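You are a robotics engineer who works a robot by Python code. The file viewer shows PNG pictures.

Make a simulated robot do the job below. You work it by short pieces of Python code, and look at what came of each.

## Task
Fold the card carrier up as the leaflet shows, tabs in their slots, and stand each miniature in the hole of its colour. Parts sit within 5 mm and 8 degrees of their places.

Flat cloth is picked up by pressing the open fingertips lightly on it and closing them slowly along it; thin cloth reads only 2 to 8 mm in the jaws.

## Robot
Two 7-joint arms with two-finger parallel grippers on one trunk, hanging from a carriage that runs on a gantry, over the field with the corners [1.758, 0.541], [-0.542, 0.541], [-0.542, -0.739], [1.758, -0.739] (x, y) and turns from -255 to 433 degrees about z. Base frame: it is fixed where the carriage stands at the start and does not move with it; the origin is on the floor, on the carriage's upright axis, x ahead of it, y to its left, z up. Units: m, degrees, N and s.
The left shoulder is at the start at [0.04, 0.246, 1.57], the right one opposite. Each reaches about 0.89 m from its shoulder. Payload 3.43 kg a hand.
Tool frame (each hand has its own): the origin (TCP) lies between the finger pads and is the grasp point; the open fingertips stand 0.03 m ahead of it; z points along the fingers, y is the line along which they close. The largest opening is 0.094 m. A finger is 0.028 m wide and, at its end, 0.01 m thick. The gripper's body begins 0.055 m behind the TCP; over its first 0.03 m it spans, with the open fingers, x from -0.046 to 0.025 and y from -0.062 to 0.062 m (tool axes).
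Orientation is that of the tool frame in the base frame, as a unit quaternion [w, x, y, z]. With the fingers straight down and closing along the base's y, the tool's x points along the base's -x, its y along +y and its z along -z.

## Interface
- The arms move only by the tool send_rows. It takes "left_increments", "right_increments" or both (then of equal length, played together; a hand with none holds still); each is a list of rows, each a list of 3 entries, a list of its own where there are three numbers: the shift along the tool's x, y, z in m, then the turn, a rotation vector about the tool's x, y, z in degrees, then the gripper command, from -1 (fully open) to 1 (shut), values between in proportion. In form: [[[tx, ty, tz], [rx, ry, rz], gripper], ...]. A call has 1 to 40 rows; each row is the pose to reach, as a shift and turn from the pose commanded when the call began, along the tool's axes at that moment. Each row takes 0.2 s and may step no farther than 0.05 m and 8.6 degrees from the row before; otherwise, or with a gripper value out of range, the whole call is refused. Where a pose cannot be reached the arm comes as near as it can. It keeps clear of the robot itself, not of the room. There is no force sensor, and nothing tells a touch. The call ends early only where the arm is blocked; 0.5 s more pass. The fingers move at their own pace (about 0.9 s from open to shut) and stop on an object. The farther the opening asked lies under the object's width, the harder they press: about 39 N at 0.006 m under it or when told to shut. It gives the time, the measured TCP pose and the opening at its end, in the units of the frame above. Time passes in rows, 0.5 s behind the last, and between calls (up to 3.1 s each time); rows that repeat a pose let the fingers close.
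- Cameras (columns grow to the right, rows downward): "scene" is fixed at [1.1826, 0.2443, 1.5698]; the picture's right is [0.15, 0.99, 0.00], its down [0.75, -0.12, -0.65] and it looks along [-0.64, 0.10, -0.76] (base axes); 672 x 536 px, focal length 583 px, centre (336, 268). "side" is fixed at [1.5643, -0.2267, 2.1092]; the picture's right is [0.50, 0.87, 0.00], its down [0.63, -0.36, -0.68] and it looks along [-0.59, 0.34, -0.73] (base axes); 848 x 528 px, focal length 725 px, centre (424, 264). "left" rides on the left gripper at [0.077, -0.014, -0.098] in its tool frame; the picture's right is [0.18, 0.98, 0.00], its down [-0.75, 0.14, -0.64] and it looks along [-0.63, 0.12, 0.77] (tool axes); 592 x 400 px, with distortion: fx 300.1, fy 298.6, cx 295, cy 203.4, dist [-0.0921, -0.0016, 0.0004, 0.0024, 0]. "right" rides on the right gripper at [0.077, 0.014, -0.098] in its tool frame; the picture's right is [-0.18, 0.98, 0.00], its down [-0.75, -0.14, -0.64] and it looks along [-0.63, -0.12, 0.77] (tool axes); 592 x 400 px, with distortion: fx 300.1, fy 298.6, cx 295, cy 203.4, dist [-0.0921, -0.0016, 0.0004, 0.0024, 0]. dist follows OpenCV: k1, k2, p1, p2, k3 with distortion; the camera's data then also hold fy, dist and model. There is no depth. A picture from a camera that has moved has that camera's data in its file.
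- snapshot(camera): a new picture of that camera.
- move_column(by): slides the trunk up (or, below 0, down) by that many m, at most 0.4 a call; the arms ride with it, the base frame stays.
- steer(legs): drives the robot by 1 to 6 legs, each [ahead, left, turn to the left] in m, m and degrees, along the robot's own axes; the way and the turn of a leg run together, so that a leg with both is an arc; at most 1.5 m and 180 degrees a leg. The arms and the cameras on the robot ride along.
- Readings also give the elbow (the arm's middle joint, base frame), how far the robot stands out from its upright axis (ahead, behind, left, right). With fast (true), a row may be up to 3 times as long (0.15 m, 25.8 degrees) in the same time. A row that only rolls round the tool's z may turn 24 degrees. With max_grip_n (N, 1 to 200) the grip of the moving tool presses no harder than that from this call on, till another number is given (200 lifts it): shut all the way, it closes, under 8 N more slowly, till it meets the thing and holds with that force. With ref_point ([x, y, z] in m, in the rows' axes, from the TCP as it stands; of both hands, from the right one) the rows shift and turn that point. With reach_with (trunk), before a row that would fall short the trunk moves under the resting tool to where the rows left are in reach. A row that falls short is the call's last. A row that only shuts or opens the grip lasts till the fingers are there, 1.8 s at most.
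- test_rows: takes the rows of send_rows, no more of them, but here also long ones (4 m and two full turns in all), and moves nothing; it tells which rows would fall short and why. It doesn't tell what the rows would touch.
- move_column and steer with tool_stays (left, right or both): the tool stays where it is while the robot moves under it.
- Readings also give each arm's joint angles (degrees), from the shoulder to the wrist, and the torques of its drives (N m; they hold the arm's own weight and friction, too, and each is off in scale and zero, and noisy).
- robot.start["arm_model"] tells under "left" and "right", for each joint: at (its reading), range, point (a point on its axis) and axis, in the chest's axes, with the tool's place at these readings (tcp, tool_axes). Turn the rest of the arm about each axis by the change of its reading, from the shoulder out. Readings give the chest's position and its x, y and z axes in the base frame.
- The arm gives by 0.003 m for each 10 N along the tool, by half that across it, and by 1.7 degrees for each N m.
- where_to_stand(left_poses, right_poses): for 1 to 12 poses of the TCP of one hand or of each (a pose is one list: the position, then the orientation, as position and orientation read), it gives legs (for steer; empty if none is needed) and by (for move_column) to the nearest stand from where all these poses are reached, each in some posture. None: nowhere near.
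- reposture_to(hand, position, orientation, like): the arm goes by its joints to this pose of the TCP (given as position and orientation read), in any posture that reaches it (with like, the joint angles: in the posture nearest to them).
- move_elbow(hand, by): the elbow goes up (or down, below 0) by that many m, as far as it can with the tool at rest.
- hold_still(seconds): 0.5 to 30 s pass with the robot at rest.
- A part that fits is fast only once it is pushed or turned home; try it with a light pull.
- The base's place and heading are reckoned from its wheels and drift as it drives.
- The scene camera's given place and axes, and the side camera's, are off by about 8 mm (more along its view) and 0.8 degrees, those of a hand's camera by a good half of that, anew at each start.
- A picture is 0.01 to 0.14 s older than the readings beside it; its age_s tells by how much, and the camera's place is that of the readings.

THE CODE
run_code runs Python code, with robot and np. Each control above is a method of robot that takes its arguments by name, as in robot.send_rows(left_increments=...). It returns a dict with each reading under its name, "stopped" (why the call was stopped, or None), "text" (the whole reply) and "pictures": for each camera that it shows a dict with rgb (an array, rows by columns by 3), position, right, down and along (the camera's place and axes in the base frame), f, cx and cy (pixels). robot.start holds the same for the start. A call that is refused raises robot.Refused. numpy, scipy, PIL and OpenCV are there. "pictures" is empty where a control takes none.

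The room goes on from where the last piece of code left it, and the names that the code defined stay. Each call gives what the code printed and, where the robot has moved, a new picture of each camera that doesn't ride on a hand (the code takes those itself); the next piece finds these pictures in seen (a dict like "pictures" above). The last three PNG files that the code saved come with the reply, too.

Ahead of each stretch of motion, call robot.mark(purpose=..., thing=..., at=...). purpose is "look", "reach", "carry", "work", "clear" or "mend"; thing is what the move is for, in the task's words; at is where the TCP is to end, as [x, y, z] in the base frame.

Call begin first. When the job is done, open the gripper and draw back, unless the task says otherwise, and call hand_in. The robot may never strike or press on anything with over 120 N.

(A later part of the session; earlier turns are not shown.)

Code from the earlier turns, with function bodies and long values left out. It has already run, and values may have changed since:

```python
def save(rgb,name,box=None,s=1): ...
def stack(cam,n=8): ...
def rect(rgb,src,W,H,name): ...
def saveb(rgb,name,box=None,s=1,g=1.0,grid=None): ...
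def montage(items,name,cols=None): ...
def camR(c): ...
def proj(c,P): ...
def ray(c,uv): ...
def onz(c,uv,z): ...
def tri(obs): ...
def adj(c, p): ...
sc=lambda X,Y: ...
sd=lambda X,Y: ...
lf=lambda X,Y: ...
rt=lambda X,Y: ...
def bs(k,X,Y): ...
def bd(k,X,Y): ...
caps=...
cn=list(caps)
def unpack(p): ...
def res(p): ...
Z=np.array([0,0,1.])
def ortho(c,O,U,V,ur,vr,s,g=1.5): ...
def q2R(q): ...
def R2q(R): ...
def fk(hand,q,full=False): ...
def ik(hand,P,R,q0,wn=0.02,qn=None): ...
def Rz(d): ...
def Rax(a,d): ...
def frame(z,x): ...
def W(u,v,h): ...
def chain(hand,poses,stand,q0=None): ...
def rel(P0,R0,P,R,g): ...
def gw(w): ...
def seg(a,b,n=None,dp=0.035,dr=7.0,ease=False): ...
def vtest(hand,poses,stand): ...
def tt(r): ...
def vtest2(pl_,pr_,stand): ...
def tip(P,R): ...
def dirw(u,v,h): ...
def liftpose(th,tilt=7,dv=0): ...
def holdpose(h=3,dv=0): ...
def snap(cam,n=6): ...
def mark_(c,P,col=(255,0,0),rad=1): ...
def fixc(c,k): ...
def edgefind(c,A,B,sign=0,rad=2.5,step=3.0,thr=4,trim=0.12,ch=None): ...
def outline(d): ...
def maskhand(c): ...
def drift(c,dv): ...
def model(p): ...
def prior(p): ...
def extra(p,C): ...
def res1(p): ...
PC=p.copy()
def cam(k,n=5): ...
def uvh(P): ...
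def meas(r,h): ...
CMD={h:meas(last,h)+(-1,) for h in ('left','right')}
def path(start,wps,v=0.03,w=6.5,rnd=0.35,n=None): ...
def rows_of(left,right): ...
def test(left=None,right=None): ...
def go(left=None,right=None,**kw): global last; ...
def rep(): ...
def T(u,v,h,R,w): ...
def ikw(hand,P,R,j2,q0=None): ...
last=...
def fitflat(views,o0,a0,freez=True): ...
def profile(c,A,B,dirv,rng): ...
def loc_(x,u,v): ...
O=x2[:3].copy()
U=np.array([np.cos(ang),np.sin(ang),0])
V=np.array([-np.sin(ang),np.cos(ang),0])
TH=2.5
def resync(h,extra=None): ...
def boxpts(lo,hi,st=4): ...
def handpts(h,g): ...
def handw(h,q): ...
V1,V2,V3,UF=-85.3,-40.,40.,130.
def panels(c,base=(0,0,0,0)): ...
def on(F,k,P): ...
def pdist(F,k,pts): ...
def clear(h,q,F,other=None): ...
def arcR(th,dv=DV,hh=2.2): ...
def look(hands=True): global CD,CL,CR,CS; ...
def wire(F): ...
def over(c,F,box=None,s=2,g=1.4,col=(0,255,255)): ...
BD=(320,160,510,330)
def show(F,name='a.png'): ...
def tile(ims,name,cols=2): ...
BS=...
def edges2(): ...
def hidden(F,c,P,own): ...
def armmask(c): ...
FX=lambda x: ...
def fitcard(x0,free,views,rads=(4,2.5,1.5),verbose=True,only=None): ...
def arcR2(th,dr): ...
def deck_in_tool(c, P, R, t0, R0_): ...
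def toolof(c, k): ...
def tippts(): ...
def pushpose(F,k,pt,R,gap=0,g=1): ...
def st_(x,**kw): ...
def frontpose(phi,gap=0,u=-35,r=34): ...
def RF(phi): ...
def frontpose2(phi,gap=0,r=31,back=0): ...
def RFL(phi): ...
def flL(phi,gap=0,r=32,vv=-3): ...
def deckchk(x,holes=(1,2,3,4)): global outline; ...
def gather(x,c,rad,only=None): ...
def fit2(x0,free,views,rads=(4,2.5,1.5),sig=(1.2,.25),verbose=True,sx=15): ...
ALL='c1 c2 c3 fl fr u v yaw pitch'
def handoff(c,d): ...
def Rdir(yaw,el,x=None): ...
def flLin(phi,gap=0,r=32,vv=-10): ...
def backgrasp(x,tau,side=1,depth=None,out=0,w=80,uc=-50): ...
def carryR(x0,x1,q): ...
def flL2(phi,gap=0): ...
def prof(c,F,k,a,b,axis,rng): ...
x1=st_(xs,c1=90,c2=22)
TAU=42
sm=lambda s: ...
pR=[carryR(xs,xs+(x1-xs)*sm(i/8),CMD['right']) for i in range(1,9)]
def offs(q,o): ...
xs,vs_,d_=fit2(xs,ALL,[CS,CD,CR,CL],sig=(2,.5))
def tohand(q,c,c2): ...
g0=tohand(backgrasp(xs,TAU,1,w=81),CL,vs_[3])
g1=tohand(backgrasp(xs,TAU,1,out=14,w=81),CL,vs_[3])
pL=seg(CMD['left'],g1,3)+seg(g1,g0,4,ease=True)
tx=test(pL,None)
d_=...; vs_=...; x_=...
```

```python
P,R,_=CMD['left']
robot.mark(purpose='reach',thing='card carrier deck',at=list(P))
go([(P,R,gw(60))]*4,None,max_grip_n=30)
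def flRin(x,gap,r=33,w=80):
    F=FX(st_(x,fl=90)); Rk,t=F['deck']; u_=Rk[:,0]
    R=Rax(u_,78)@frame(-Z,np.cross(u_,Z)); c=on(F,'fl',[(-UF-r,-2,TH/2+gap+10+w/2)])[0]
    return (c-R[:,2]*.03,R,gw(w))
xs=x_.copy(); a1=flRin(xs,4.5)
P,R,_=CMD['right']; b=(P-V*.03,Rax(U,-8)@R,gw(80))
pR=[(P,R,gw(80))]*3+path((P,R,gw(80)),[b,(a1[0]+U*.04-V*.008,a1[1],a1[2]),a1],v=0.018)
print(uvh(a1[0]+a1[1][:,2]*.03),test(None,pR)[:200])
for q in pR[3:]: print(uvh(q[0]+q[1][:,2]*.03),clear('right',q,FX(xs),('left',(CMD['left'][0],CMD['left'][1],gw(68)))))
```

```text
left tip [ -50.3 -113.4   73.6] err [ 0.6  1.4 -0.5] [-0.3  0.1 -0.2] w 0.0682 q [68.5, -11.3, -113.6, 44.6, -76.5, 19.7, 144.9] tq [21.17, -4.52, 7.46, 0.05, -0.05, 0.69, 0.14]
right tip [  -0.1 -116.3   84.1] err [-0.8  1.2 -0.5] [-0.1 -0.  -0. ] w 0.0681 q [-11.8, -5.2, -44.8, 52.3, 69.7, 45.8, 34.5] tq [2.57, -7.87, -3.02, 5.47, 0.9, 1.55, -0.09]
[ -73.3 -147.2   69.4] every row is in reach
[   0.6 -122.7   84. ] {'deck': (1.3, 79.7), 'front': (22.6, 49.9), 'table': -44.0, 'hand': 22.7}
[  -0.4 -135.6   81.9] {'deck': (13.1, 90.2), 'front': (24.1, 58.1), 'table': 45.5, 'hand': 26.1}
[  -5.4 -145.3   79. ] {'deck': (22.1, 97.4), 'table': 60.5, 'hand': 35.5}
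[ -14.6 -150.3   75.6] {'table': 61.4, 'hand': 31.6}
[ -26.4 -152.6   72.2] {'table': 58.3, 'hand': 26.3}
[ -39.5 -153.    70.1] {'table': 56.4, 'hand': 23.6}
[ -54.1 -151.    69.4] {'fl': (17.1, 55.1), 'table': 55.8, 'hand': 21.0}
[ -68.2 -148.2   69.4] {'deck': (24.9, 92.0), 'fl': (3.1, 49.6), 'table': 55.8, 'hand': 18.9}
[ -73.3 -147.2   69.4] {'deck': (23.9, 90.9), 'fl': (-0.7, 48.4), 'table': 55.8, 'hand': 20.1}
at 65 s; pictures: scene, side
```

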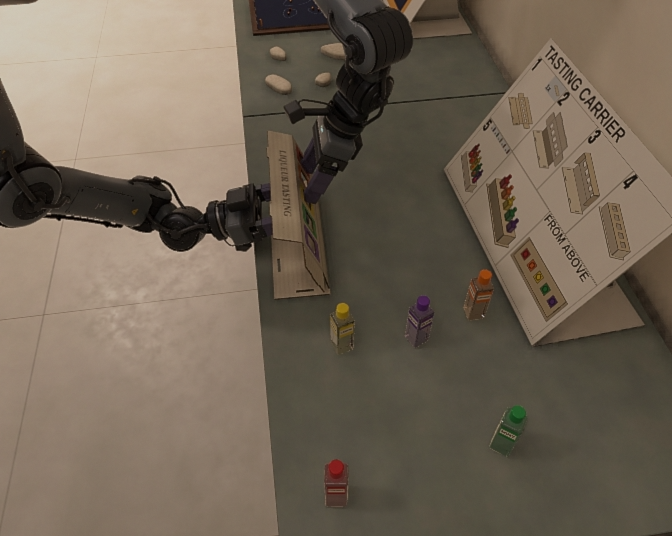

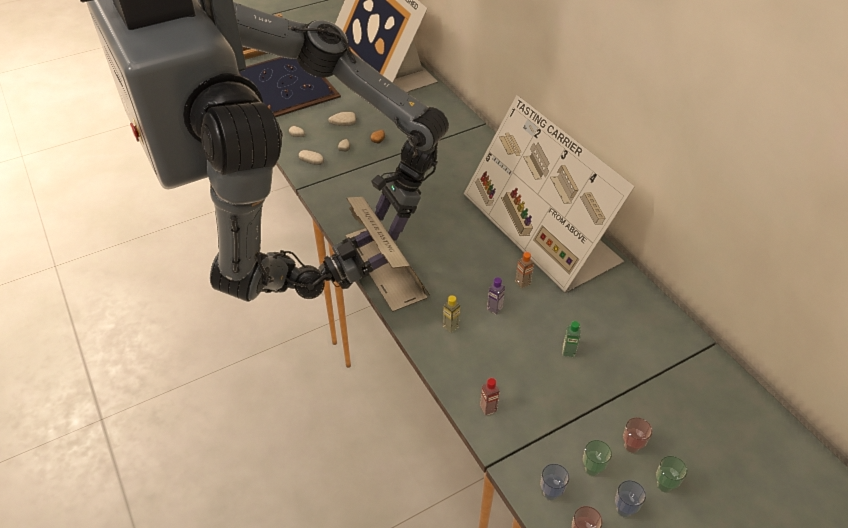

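```python
for r_ in (38,40,42,44): q=flRin(xs,0,r_); f_=handw('right',q)[0]; Rk,t=FX(st_(xs,fl=90))['fl']; p_=(f_-t)@Rk*1000; m=p_[:,2]<TH/2-1; print(r_,'step clear of tab by',(-177-p_[m,0].max()).round(1),'tip overlap',(p_[:,0].max()+177).round(1))
a1=flRin(xs,4,42)
P,R,_=CMD['right']; b=(P-V*.03,Rax(U,-8)@R,gw(80))
pR=[(P,R,gw(80))]*3+path((P,R,gw(80)),[b,(a1[0]+U*.04-V*.004,a1[1],a1[2]),a1],v=0.018)
print(clear('right',a1,FX(xs)))
robot.mark(purpose='mend',thing='card carrier left end flap',at=list(a1[0]))
go(None,pR); look()
x_,vs_,d_=fit2(xs,ALL,[CS,CD,CR,CL],sig=(2.5,.5))
tile([over(vs_[2],FX(x_),None,2.4,1.8)],'a.png',1)
```

```text
38 step clear of tab by -0.8 tip overlap 16.8
40 step clear of tab by 1.2 tip overlap 14.8
42 step clear of tab by 3.2 tip overlap 12.8
44 step clear of tab by 5.2 tip overlap 10.8
{'fl': (2.5, 56.8), 'table': 52.4}
left tip [ -49.9 -113.5   73.8] err [ 1.   1.2 -0.3] [-0.2  0.2 -0.2] w 0.0682 q [68.6, -11.2, -113.4, 44.9, -76.7, 19.7, 145.1] tq [21.41, -2.78, 6.71, -0.39, -0.49, 0.22, 0.13]
right tip [ -76.7 -155.8   66.3] err [-3.  -0.3  0.2] [ 0.1  0.1 -0.1] w 0.0801 q [-17.9, -1.2, -58.1, 74.3, 62.7, 13.5, 13.7] tq [0.0, -6.98, -2.61, 7.08, 0.79, 1.39, 0.03]
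{'c1': (101.8, 0.5), 'c2': (9.1, 0.5), 'c3': (50.2, 0.3), 'fl': (91.2, 0.2), 'fr': (0.1, 0.3), 'u': (1.9, 0.3), 'v': (-5.2, 0.2), 'yaw': (0.9, 0.1), 'pitch': (1.2, 0.3)} cost/pt 0.09 cam [-1.7 -2.  -1.7 -0.3 -0.  -0.2 -1.5 -0.4 -1.3 -0.1  0.  -0.1]
at 68 s; pictures: scene, side, a.png
```

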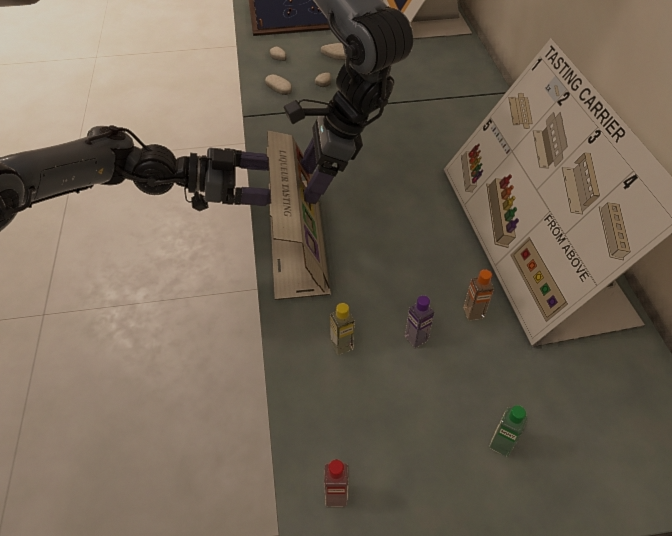

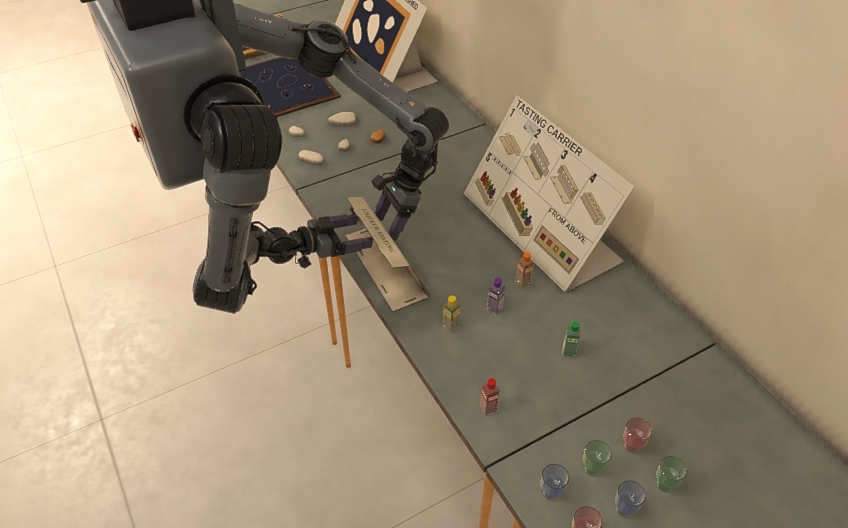

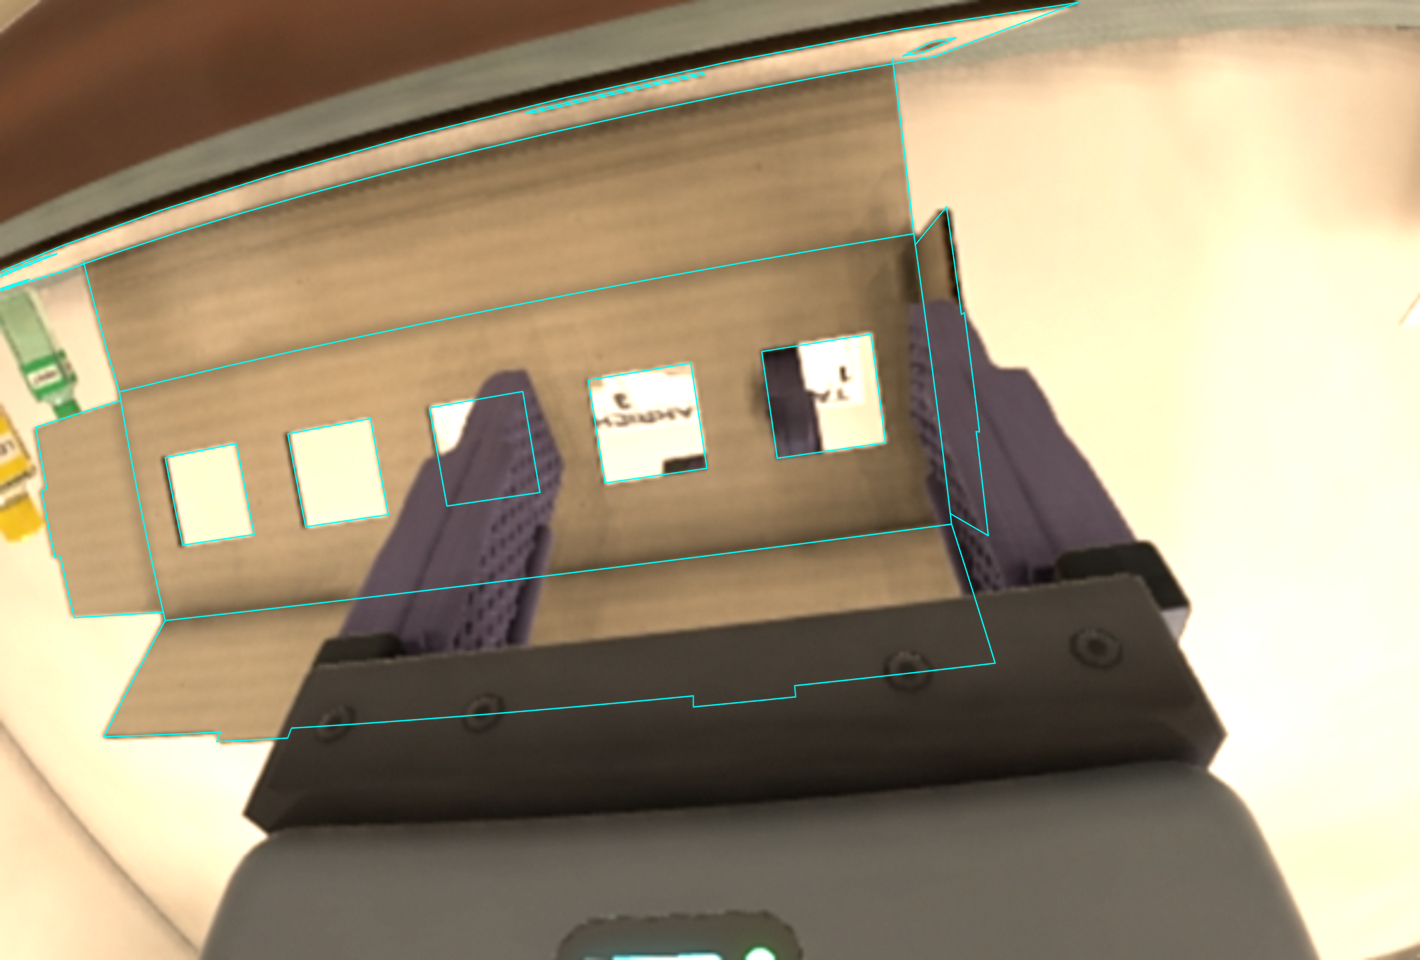

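```python
def flapedge(c,x,k,seg_,rng=(-4,4.1,.5)):
    s=-1 if k=='fl' else 1
    return prof(c,FX(x),k,(s*174.1,seg_[0],0),(s*174.1,seg_[1],0),2,rng)
Pt,Rt=toolof(vs_[2],'right'); w=last['right_width']*500; Rk,t=FX(x_)['fl']
for a in [(14,w+10,26),(-14,w+10,26),(14,w+10,12),(-14,w+10,12),(14,w+15,10),(-14,w+15,10)]: print(np.round(a),((Pt+Rt@np.array(a)/1000-t)@Rk*1000).round(1))
print(flapedge(vs_[2],x_,'fl',(-34,-20)))
print('back end',prof(vs_[2],FX(x_),'back',(-130,-80,TH/2),(-130,-50,TH/2),0,(-4,4.1,.5)))
tile([over(vs_[2],None,(350,60,440,170),9,1.8),over(vs_[2],FX(x_),(350,60,440,170),9,1.8)],'a.png')
```

```text
[14. 50. 26.] [-185.7  -13.1    2.1]
[-14.  50.  26.] [-170.1   10.1    2.5]
[14. 50. 12.] [-197.3   -5.3    1.8]
[-14.  50.  12.] [-181.7   18.     2.2]
[14. 55. 10.] [-198.9   -4.1   -3.2]
[-14.  55.  10.] [-183.2   19.1   -2.8]
-4:154 -3.5:154 -3:154 -2.5:154 -2:156 -1.5:148 -1:112 -0.5:62 0:28 0.5:24 1:38 1.5:59 2:74 2.5:80 3:80 3.5:79 4:80
back end -4:138 -3.5:138 -3:138 -2.5:138 -2:138 -1.5:139 -1:138 -0.5:131 0:117 0.5:103 1:96 1.5:95 2:96 2.5:96 3:96 3.5:96 4:96
at 68 s; pictures: a.png
```

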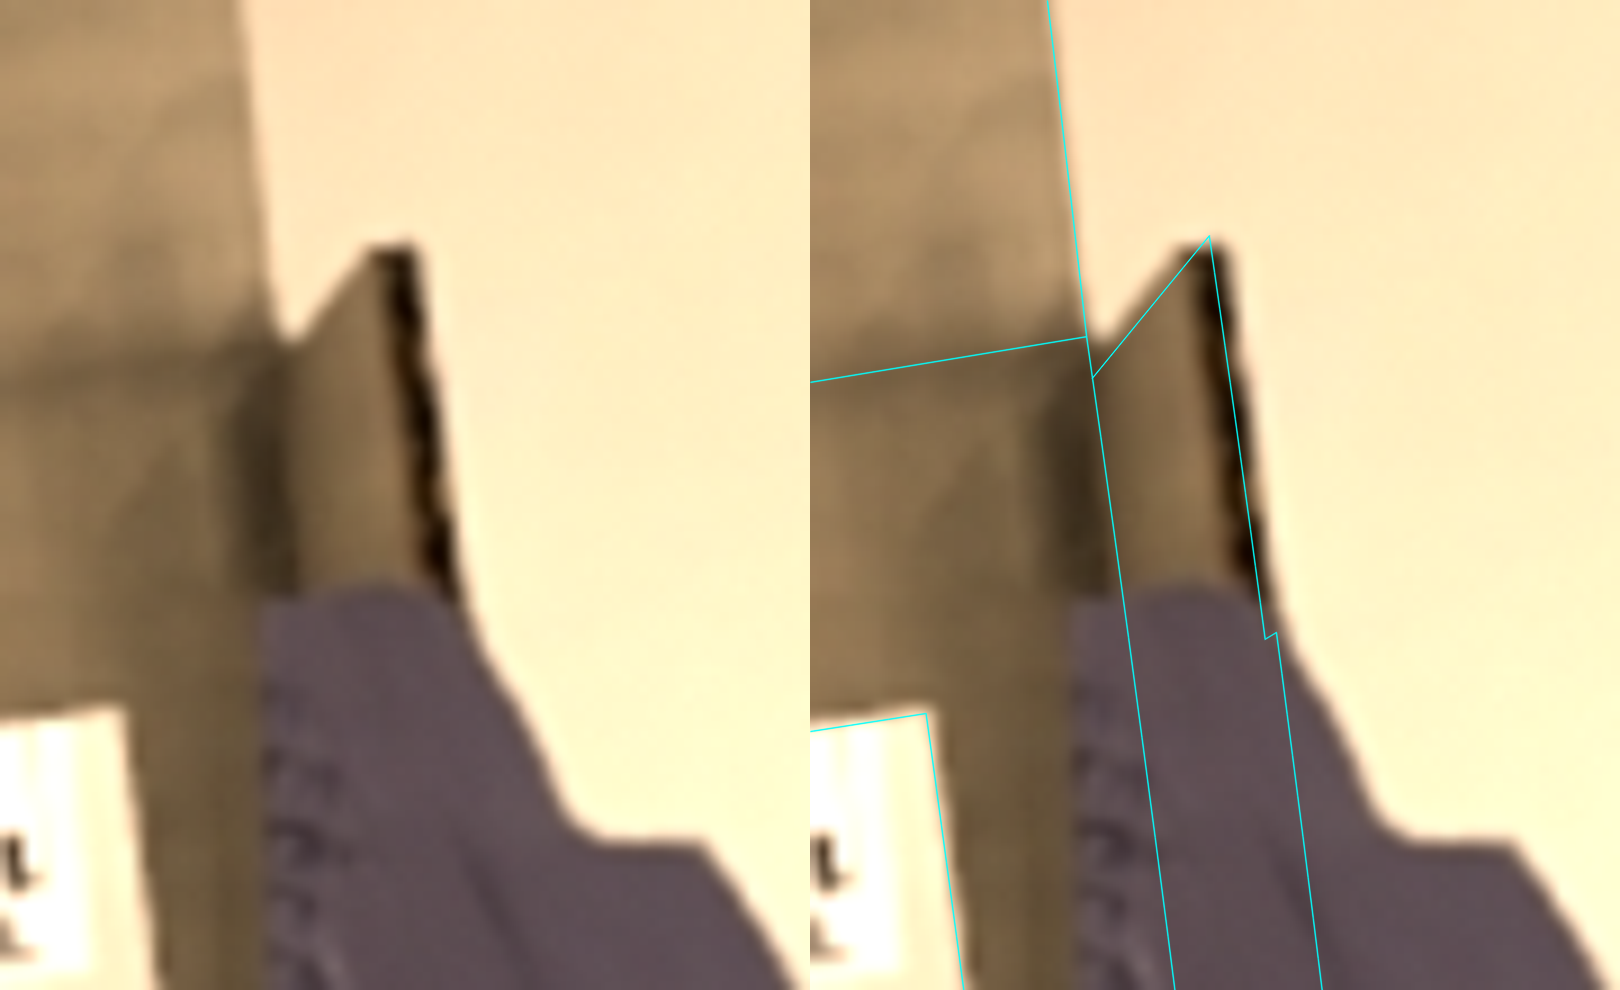

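```python
ud=FX(x_)['deck'][0][:,0]
def nudgeR(d):
    P,R,g=CMD['right']; go(None,[(P+d*.5,R,g),(P+d,R,g)])
nudgeR(-ud*.002); look()
x_,vs_,d_=fit2(st_(x_,fl=90.5),ALL,[CS,CD,CR,CL],sig=(2.5,.5))
Pt,Rt=toolof(vs_[2],'right'); Rk,t=FX(x_)['fl']; print(((Pt+Rt@np.array((-14,w+10,20))/1000-t)@Rk*1000).round(1))
print(flapedge(vs_[2],x_,'fl',(-34,-20)))
```

```text
left tip [ -50.  -113.7   73.7] err [ 0.9  1.1 -0.4] [-0.2  0.2 -0.2] w 0.0682 q [68.6, -11.2, -113.4, 44.9, -76.7, 19.6, 145.1] tq [21.11, -2.86, 6.94, -0.11, -0.44, 0.26, 0.12]
right tip [ -76.1 -155.1   65.9] err [-0.3  0.5 -0.2] [-0.   0.1  0. ] w 0.0801 q [-17.9, -1.3, -58.1, 74.2, 62.7, 13.5, 13.7] tq [0.68, -7.9, -3.04, 6.75, 0.73, 1.42, -0.07]
{'c1': (102.0, 0.5), 'c2': (9.1, 0.5), 'c3': (50.3, 0.3), 'fl': (90.5, 0.2), 'fr': (0.1, 0.3), 'u': (1.8, 0.3), 'v': (-5.3, 0.2), 'yaw': (0.9, 0.1), 'pitch': (1.1, 0.3)} cost/pt 0.09 cam [-1.1 -1.2 -1.4 -0.2  0.  -0.1 -1.5 -0.6 -1.2 -0.1  0.  -0.1]
[-175.3   13.5    2.4]
-4:159 -3.5:158 -3:159 -2.5:160 -2:161 -1.5:151 -1:112 -0.5:61 0:28 0.5:25 1:41 1.5:62 2:77 2.5:83 3:83 3.5:83 4:83
at 68 s; pictures: scene, side
```

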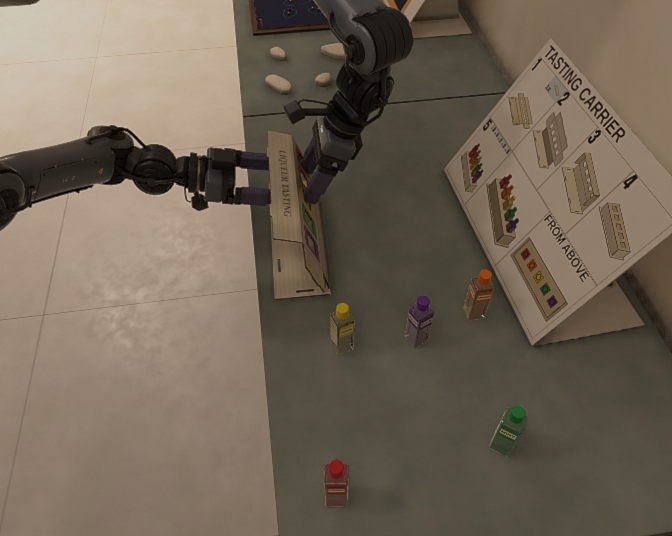

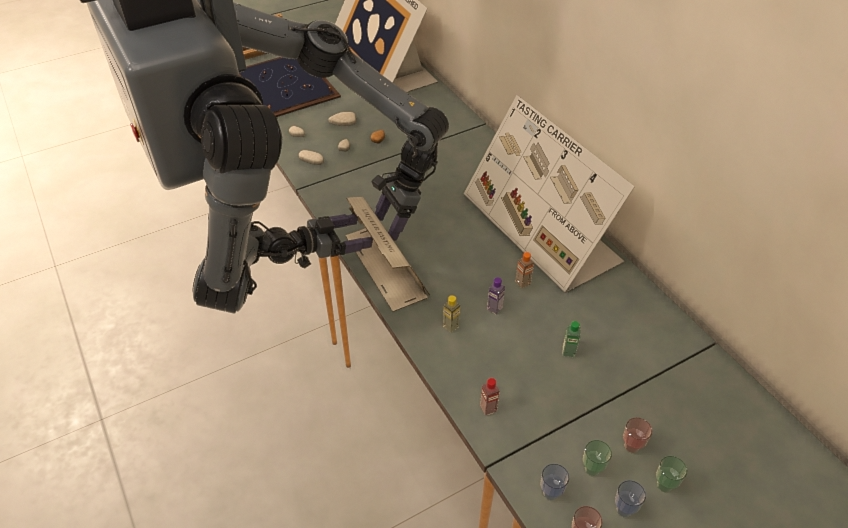

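```python
nudgeR(-ud*.0008); look()
x_,vs_,d_=fit2(st_(x_,fl=89.8),ALL,[CS,CD,CR,CL],sig=(2.5,.5))
print(flapedge(vs_[2],x_,'fl',(-34,-20)))
xs=x_.copy()
def RFR(phi,tilt):
    yaw=np.interp(phi,[0,60,100,140,175],[-8,0,20,48,65]); el=np.interp(phi,[0,90,140,175],[25,35,48,55])
    z=dirw(-np.cos(np.radians(yaw))*np.sin(np.radians(el)),np.sin(np.radians(yaw))*np.sin(np.radians(el)),-np.cos(np.radians(el)))
    return Rax(U,tilt)@frame(z,-V)
tl=xs[0]+xs[1]+xs[9]-94.6
OFFR=np.zeros(3)
def flR(phi,gap=0,r=32,vv=0):
    P,R,g=pushpose(FX(st_(xs,fr=phi)),'fr',(UF+r,vv),RFR(phi,tl),gap); return (P+OFFR,R,g)
LH=(CMD['left'][0],CMD['left'][1],gw(68))
C1=model(PC)[0]
BOT={n:tri([(C1[k if k in 'SD' else 'R0'],uv) for k,uv in caps[n].items()]) for n in cn}
hz=np.mean([b[2] for b in BOT.values()]); print({n:uvh(b) for n,b in BOT.items()})
BOT={n:(onz(C1['S'],caps[n]['S'],hz)+onz(C1['D'],caps[n]['D'],hz))/2 for n in cn}; print({n:uvh(b) for n,b in BOT.items()})
def botclear(h,q,skip=()):
    al=np.vstack(handw(h,q)); o={}
    for n,b in BOT.items():
        if n in skip: continue
        d=np.hypot(np.maximum(np.hypot(*(al[:,:2]-b[:2]).T)-.02,0),np.maximum(al[:,2]-b[2],0)).min()*1000
        if d<50: o[n]=round(d)
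    return o
for f_ in (0,30,60,90,110,125,140,160,169):
    q=flR(f_); print(f_,uvh(q[0]+q[1][:,2]*.03),clear('right',q,FX(st_(xs,fr=f_)),('left',LH)),botclear('right',q))
```

```text
left tip [ -50.  -113.7   73.7] err [ 0.9  1.1 -0.4] [-0.2  0.2 -0.2] w 0.0682 q [68.6, -11.2, -113.4, 44.9, -76.7, 19.6, 145.1] tq [21.32, -3.47, 6.55, -0.68, -0.53, 0.36, 0.11]
right tip [ -77.3 -156.3   66.2] err [-0.7 -0.7  0.1] [-0.   0.1  0. ] w 0.0801 q [-17.9, -1.4, -58.1, 74.3, 62.7, 13.4, 13.5] tq [0.21, -7.56, -2.68, 6.92, 0.8, 1.28, -0.15]
{'c1': (102.1, 0.5), 'c2': (8.9, 0.5), 'c3': (50.2, 0.3), 'fl': (89.4, 0.2), 'fr': (0.0, 0.3), 'u': (1.8, 0.3), 'v': (-5.3, 0.2), 'yaw': (0.9, 0.1), 'pitch': (1.1, 0.3)} cost/pt 0.09 cam [-0.7 -1.8 -1.9 -0.1  0.  -0.2 -1.5 -0.5 -1.2 -0.1  0.1 -0.1]
-4:155 -3.5:155 -3:155 -2.5:155 -2:156 -1.5:146 -1:110 -0.5:59 0:27 0.5:24 1:40 1.5:60 2:75 2.5:80 3:80 3.5:80 4:80
{'red': array([ 467.7, -108.9,  100.2]), 'orange': array([199.9, 138.6,  99.1]), 'yellow': array([240.1, -78.9,  97.3]), 'green': array([422.4, 120.3, 103.8]), 'purple': array([239.9,  37.3,  99.6])}
{'red': array([ 467.6, -108.9,  100. ]), 'orange': array([200.6, 138.1, 100. ]), 'yellow': array([241.8, -79.2, 100. ]), 'green': array([420.5, 122.1, 100. ]), 'purple': array([240.2,  37.2, 100. ])}
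0 [160.9 -98.4  87.3] {'deck': (20.7, 60.6), 'fr': (-0.6, 39.4), 'table': 79.8, 'hand': 145.7} {'yellow': 37}
30 [ 166.4 -112.3   77.9] {'fr': (-1.1, 42.8), 'table': 69.6, 'hand': 158.9} {'yellow': 32}
60 [ 156.1 -123.9   72.9] {'deck': (16.0, 57.2), 'fr': (-1.1, 47.0), 'table': 63.7, 'hand': 151.8} {'yellow': 27}
90 [ 141.4 -134.4   69.9] {'deck': (9.2, 53.7), 'front': (21.2, 26.4), 'fr': (-1.2, 49.4), 'table': 58.7, 'hand': 139.1} {'yellow': 39}
110 [ 127.4 -149.3   61.7] {'front': (25.0, 22.6), 'fr': (-1.1, 52.7), 'table': 48.8, 'hand': 129.5} {}
125 [ 117.8 -147.3   60.8] {'deck': (24.8, 60.0), 'front': (24.1, 19.8), 'fr': (-1.1, 54.4), 'table': 46.7, 'hand': 121.0} {}
140 [ 110.1 -141.5   61.9] {'deck': (19.8, 60.4), 'front': (24.2, 19.7), 'fr': (-1.2, 56.5), 'table': 46.8, 'hand': 111.3} {}
160 [ 102.7 -132.1   65.3] {'deck': (10.7, 58.5), 'front': (24.6, 17.1), 'fr': (-0.9, 58.6), 'table': 49.5, 'hand': 100.8} {}
169 [  99.8 -127.5   67.6] {'deck': (6.2, 57.6), 'front': (24.3, 15.3), 'fr': (-0.6, 59.3), 'table': 49.9, 'hand': 96.5} {}
at 69 s; pictures: scene, side
```

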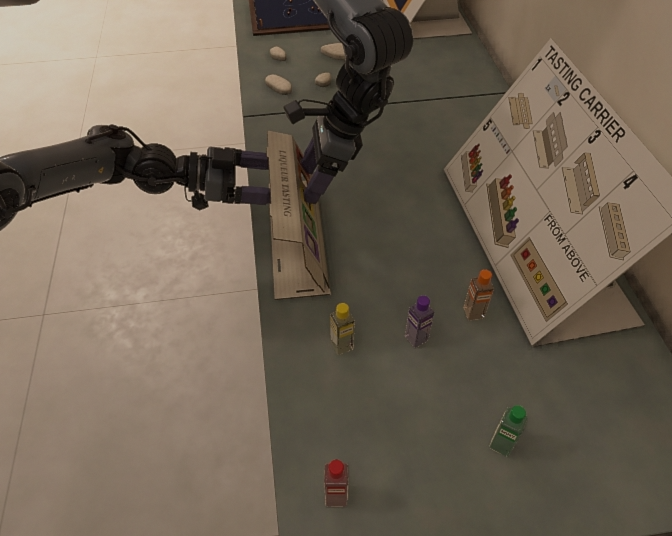

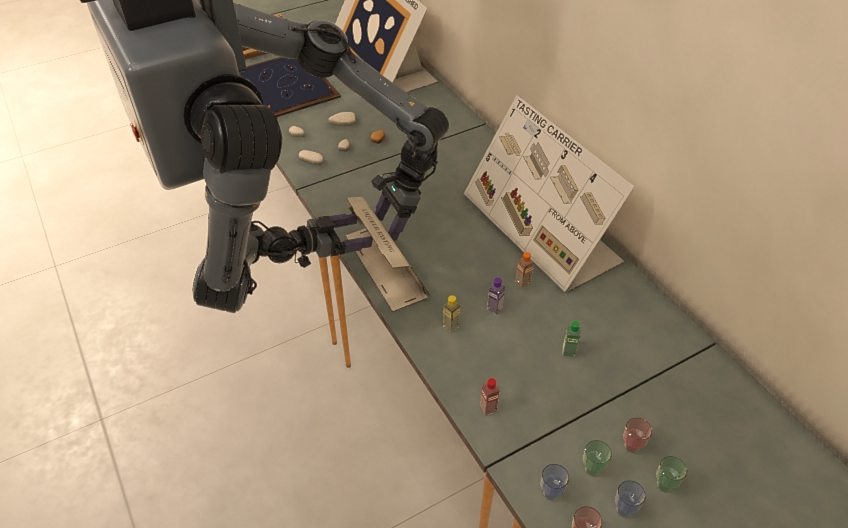

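```python
a0=flR(0,6); P,R,g=CMD['right']
pR1=path(CMD['right'],[(P+U*.012-V*.012,R,g),T(20,-205,90,Rax(U,62)@frame(-Z,-V),30),T(140,-200,135,Rax(U,38)@frame(dirw(-.25,0,-1),-V),0),T(166,-135,152,Rax(U,8)@RFR(0,tl),0),T(164,-92,135,RFR(0,tl),0),a0],v=0.035,w=7.5)
pR2=[flR(f_) for f_ in (0,10,22,35,48,61,74,86,97,108,119,130,140,149,155,158)]
print(len(pR1),test(None,pR1+pR2+[flR(165),flR(170)])[:200])
for q in pR1: print(uvh(q[0]+q[1][:,2]*.03),clear('right',q,FX(xs),('left',LH)),botclear('right',q))
```

```text
14 every row is in reach
[ -68.  -163.5   66.3] {'fl': (8.9, 65.0), 'table': 52.7, 'hand': 33.5} {}
[ -40.8 -177.4   72.9] {'table': 59.5, 'hand': 46.6} {}
[ -10.4 -191.2   81.3] {'table': 68.3, 'hand': 64.1} {}
[  20.1 -200.4   90.6] {'table': 78.0, 'hand': 71.6} {}
[  50.3 -203.2  100.9] {'table': 88.5, 'hand': 85.7} {}
[  80.4 -201.8  112.1] {'front': (21.8, 86.3), 'table': 99.8, 'hand': 104.4} {}
[ 110.4 -200.6  123.5] {'front': (15.8, 87.4), 'table': 111.8, 'hand': 129.6} {}
[ 134.6 -192.3  133.5] {'front': (10.8, 90.3), 'table': 122.9, 'hand': 147.8} {}
[ 150.3 -173.7  141.5] {'front': (11.7, 90.4), 'table': 131.4, 'hand': 154.2} {}
[ 159.6 -147.9  146.5] {'front': (20.8, 90.3), 'table': 137.1, 'hand': 154.0} {}
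[ 164.1 -120.4  143.9] {'fr': (17.5, 94.4), 'table': 135.3, 'hand': 154.1} {}
[ 163.6 -100.3  126.8] {'fr': (12.6, 75.9), 'table': 119.0, 'hand': 152.8} {}
[161.6 -92.6 101.1] {'deck': (24.1, 71.8), 'fr': (10.0, 52.1), 'table': 93.6, 'hand': 146.7} {'yellow': 42}
[160.8 -92.9  89.5] {'deck': (21.7, 61.3), 'fr': (5.5, 41.2), 'table': 82.1, 'hand': 145.2} {'yellow': 38}
at 69 s; pictures: scene, side
```

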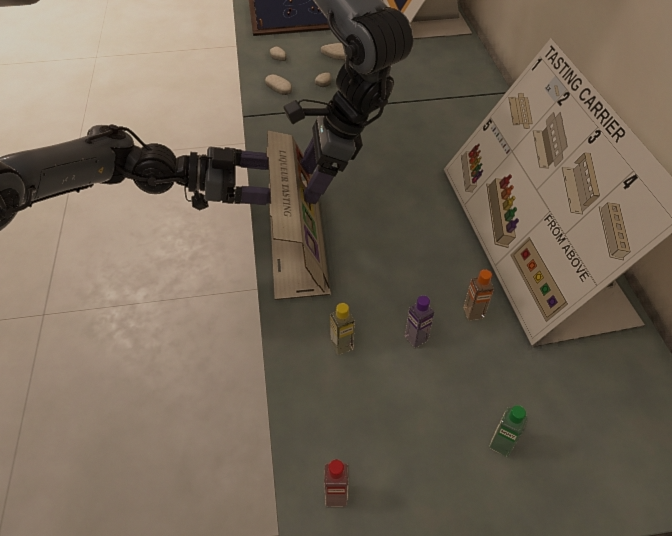

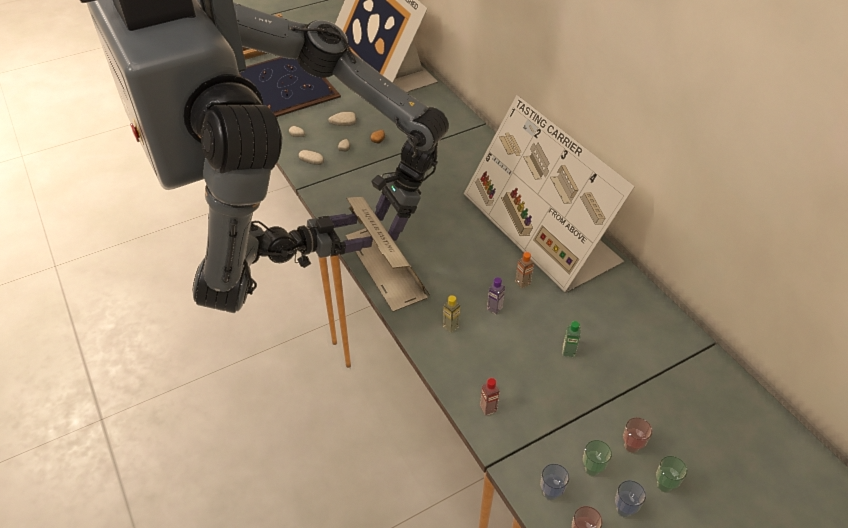

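```python
import inspect
print(len(pR1),len(pR2), xs)
print(uvh(pR1[0][0]),uvh(pR1[-1][0]),uvh(pR2[0][0]),uvh(pR2[-1][0]))
```

```text
14 16 [102.10267512   8.93345628  50.24887372  89.36317233   0.03948839
   1.75158609  -5.29475392   0.           0.94726366   1.06957332]
[ -67.5 -192.8   72.7] [173.4 -99.4 116. ] [ 173.5 -104.9  113.8] [ 116.2 -157.4   76.8]
at 69 s; pictures: none, as the robot has not moved
```

```python
robot.mark(purpose='work',thing='card carrier right end flap',at=[float(a) for a in pR2[-1][0]])
ok=go(None,pR1[:-1]+pR2)
look()
x1,vs,corr=fit2(st_(xs,fr=158),ALL,[CS,CD,CR,CL],sig=(2.5,.5))
show(FX(x1))
```

```text
left tip [ -50.7 -114.3   73.6] err [ 0.1  0.3 -0.4] [ 0.1 -0.  -0. ] w 0.0682 q [68.7, -10.5, -112.9, 46.1, -76.4, 18.9, 145.6] tq [20.5, -4.79, 7.52, -0.12, -0.03, 0.76, 0.07]
right tip [ 101.4 -136.    63.1] err [-2.  -3.  -1.7] [-0.3 -0.2 -0.3] w 0.0002 q [-27.6, 39.7, -36.5, 104.5, 19.5, 1.8, 58.1] tq [1.15, 4.13, 2.64, 8.43, 0.67, 1.54, -0.1]
{'c1': (103.0, 0.5), 'c2': (8.1, 0.7), 'c3': (49.8, 0.4), 'fl': (90.3, 14.9), 'fr': (151.9, 0.7), 'u': (0.5, 0.3), 'v': (-4.4, 0.3), 'yaw': (1.2, 0.1), 'pitch': (1.0, 0.2)} cost/pt 0.13 cam [-3.6 -0.9 -1.5 -0.1  0.3  0.2 -0.5  0.8 -1.7  0.2  0.3 -0. ]
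at 75 s; pictures: scene, side, a.png
```

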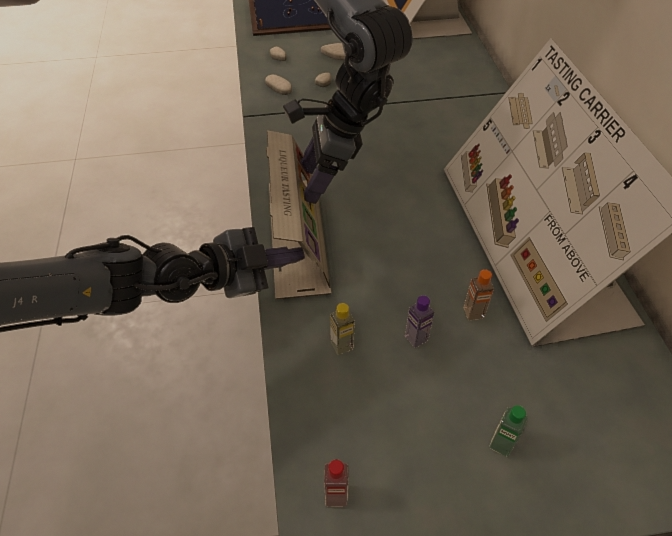

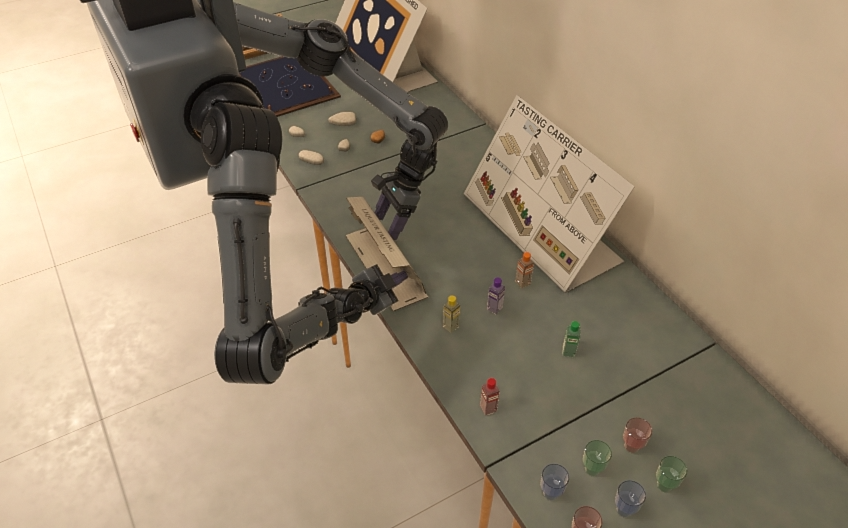

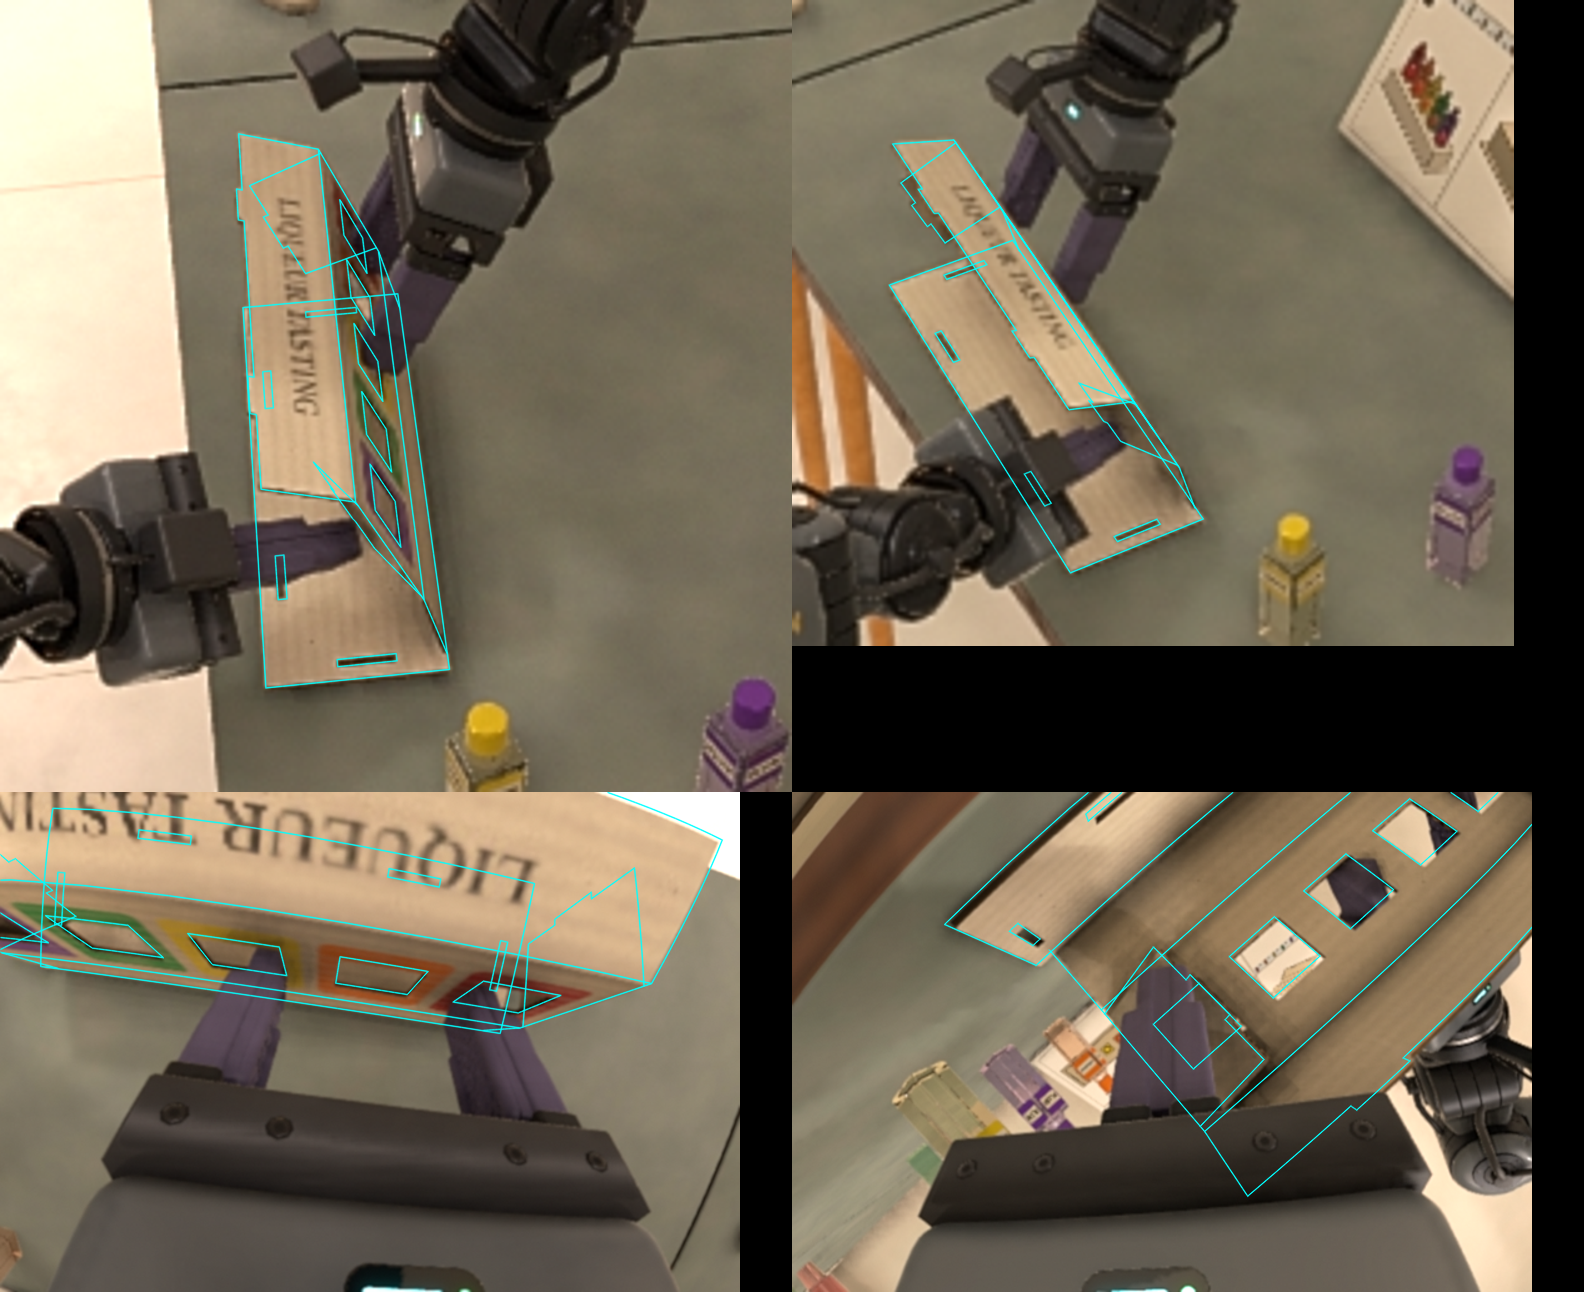

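```python
F=FX(x1)
tile([over(vs[2],F,(130,90,330,300),4,2.2),over(vs[2],None,(130,90,330,300),4,2.2),over(CS,None,(260,220,340,300),10,2.5),over(CS,F,(260,220,340,300),10,2.5)],'a.png')
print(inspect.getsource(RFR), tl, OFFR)
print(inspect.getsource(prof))
for ph in (158,164,168,172): print(ph, uvh(flR(ph)[0]), uvh(flR(ph)[0]+flR(ph)[1][:,2]*0.03))
```

```text
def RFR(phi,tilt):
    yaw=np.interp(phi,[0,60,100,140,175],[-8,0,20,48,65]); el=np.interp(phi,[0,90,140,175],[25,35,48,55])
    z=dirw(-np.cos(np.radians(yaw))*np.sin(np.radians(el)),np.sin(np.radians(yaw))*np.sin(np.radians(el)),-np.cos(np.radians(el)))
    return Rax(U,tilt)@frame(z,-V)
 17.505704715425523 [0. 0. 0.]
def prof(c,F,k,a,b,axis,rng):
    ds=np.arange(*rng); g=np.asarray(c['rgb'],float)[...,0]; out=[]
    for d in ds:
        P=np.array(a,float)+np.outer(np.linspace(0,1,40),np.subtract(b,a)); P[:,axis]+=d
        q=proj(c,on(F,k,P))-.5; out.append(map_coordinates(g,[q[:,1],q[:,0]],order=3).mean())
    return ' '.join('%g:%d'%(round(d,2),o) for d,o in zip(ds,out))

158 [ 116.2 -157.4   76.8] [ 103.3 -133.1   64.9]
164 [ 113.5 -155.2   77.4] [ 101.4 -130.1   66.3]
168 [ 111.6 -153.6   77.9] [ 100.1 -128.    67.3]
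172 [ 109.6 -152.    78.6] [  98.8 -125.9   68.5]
at 75 s; pictures: a.png
```

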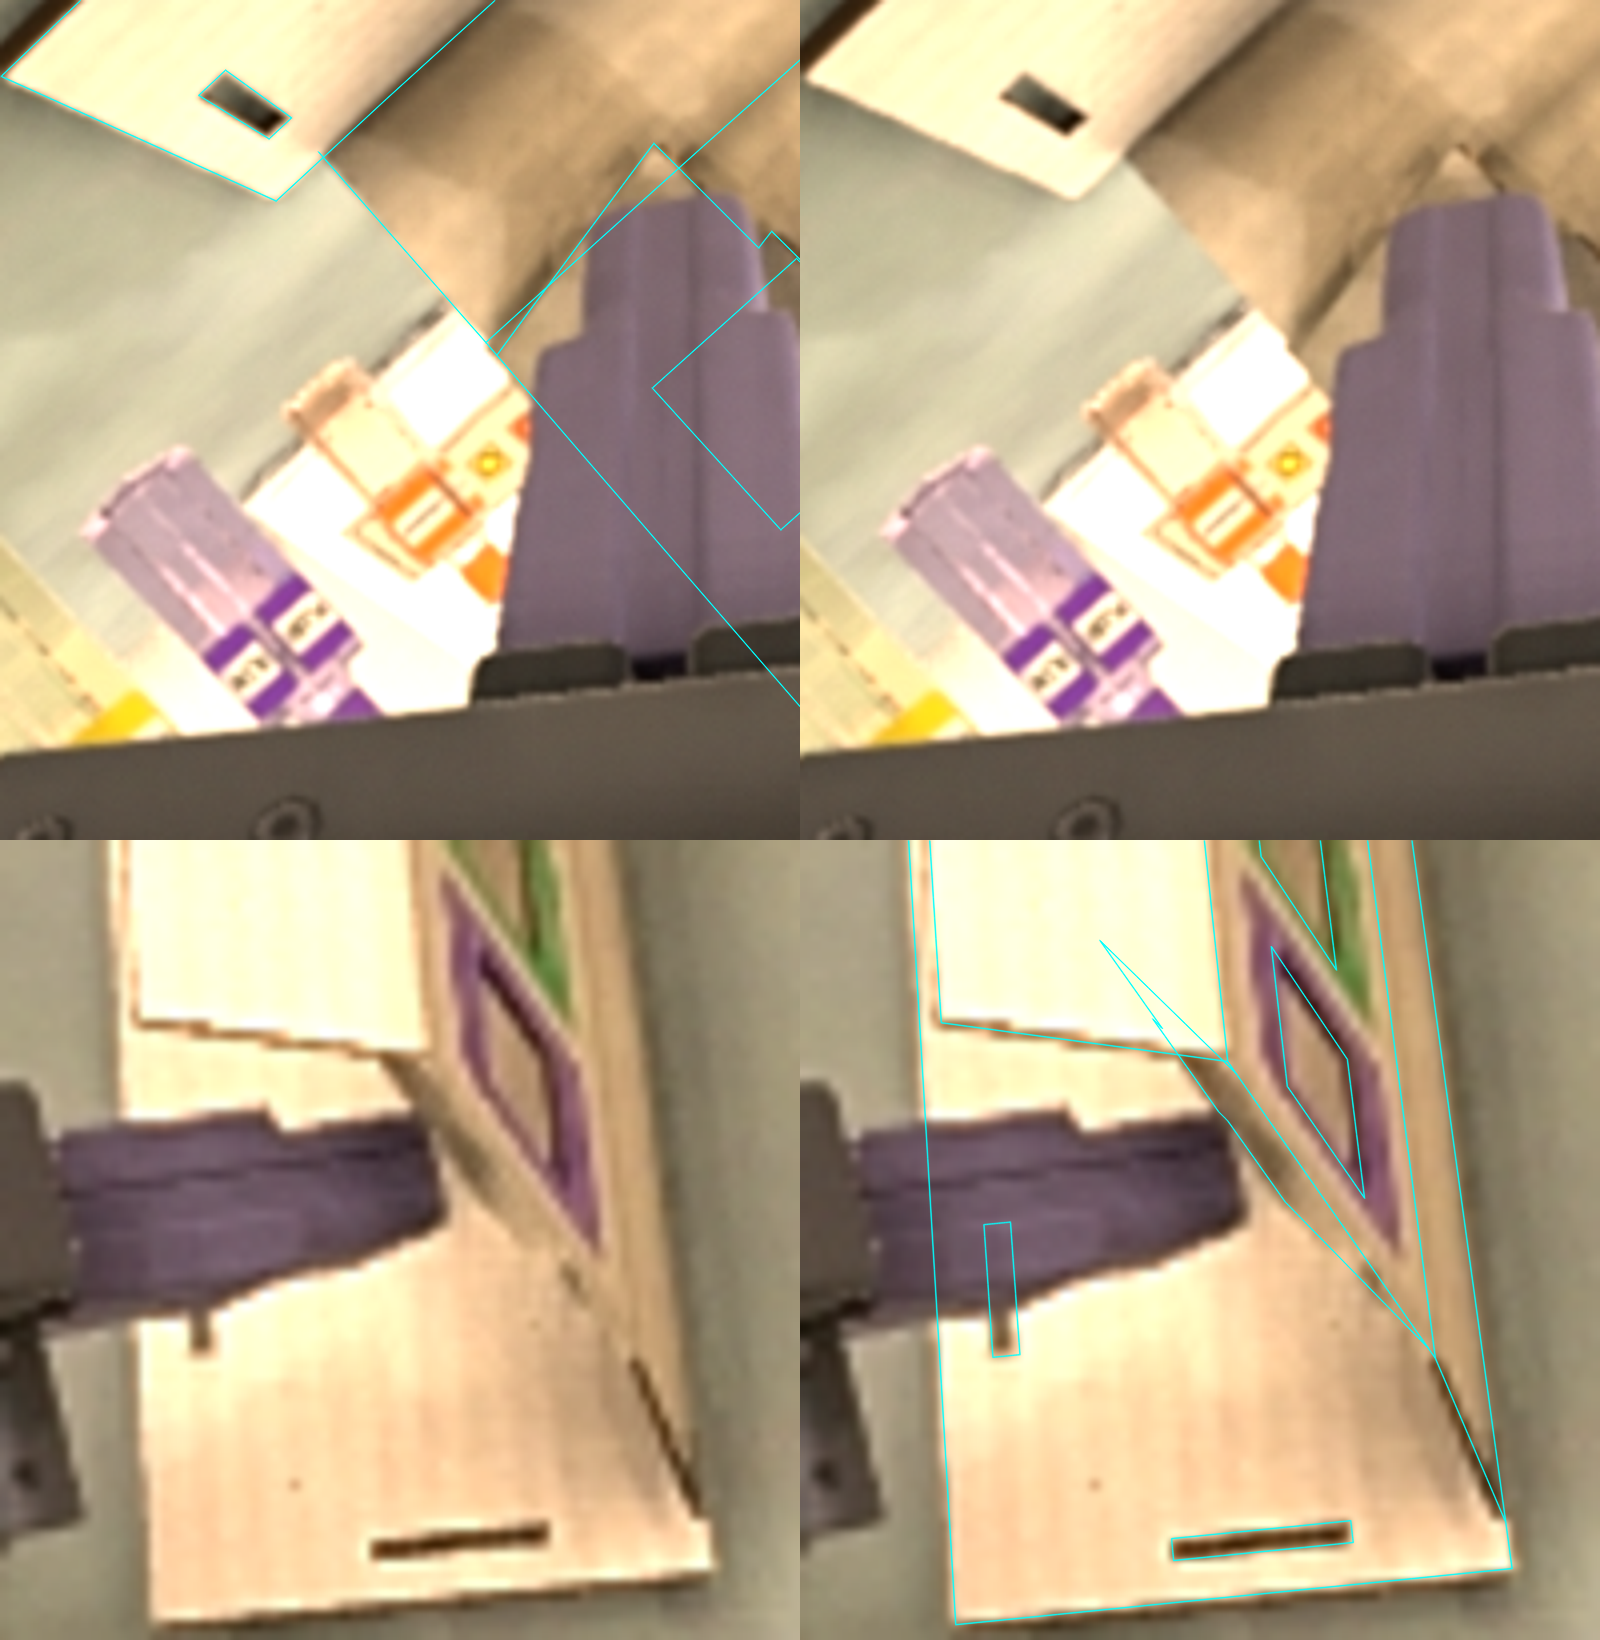

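```python
ok=go(None,[flR(162),flR(167),flR(171)])
look()
x1,vs,corr=fit2(st_(x1,fr=164),ALL,[CS,CD,CR,CL],sig=(2.5,.5))
F=FX(x1)
tile([over(vs[2],F,(130,90,330,300),4,2.2),over(vs[2],None,(130,90,330,300),4,2.2),over(CS,None,(260,220,340,300),10,2.0),over(CS,F,(260,220,340,300),10,2.0)],'a.png')
```

```text
left tip [ -49.5 -113.8   74.2] err [1.2 0.8 0.2] [ 0.1 -0.3  0.1] w 0.0682 q [68.7, -10.3, -112.7, 46.2, -76.2, 19.0, 145.6] tq [20.11, -4.58, 6.64, -0.23, -0.27, 0.49, 0.04]
right tip [  98.3 -126.9   69.4] err [-0.8 -0.4  1.2] [-0.1 -0.1 -0.1] w 0.0002 q [-27.6, 35.4, -37.2, 102.6, 24.5, 4.3, 53.0] tq [1.87, 4.19, 2.44, 8.78, 0.77, 1.7, -0.01]
{'c1': (100.5, 0.7), 'c2': (11.6, 0.8), 'c3': (49.7, 0.4), 'fl': (91.3, 15.0), 'fr': (167.9, 1.1), 'u': (1.1, 0.3), 'v': (-4.6, 0.3), 'yaw': (1.3, 0.1), 'pitch': (1.1, 0.3)} cost/pt 0.15 cam [-1.3  1.4  1.8  0.8  0.7 -0.7 -0.8 -1.  -1.1 -0.8  0.5 -0.1]
at 76 s; pictures: scene, side, a.png
```

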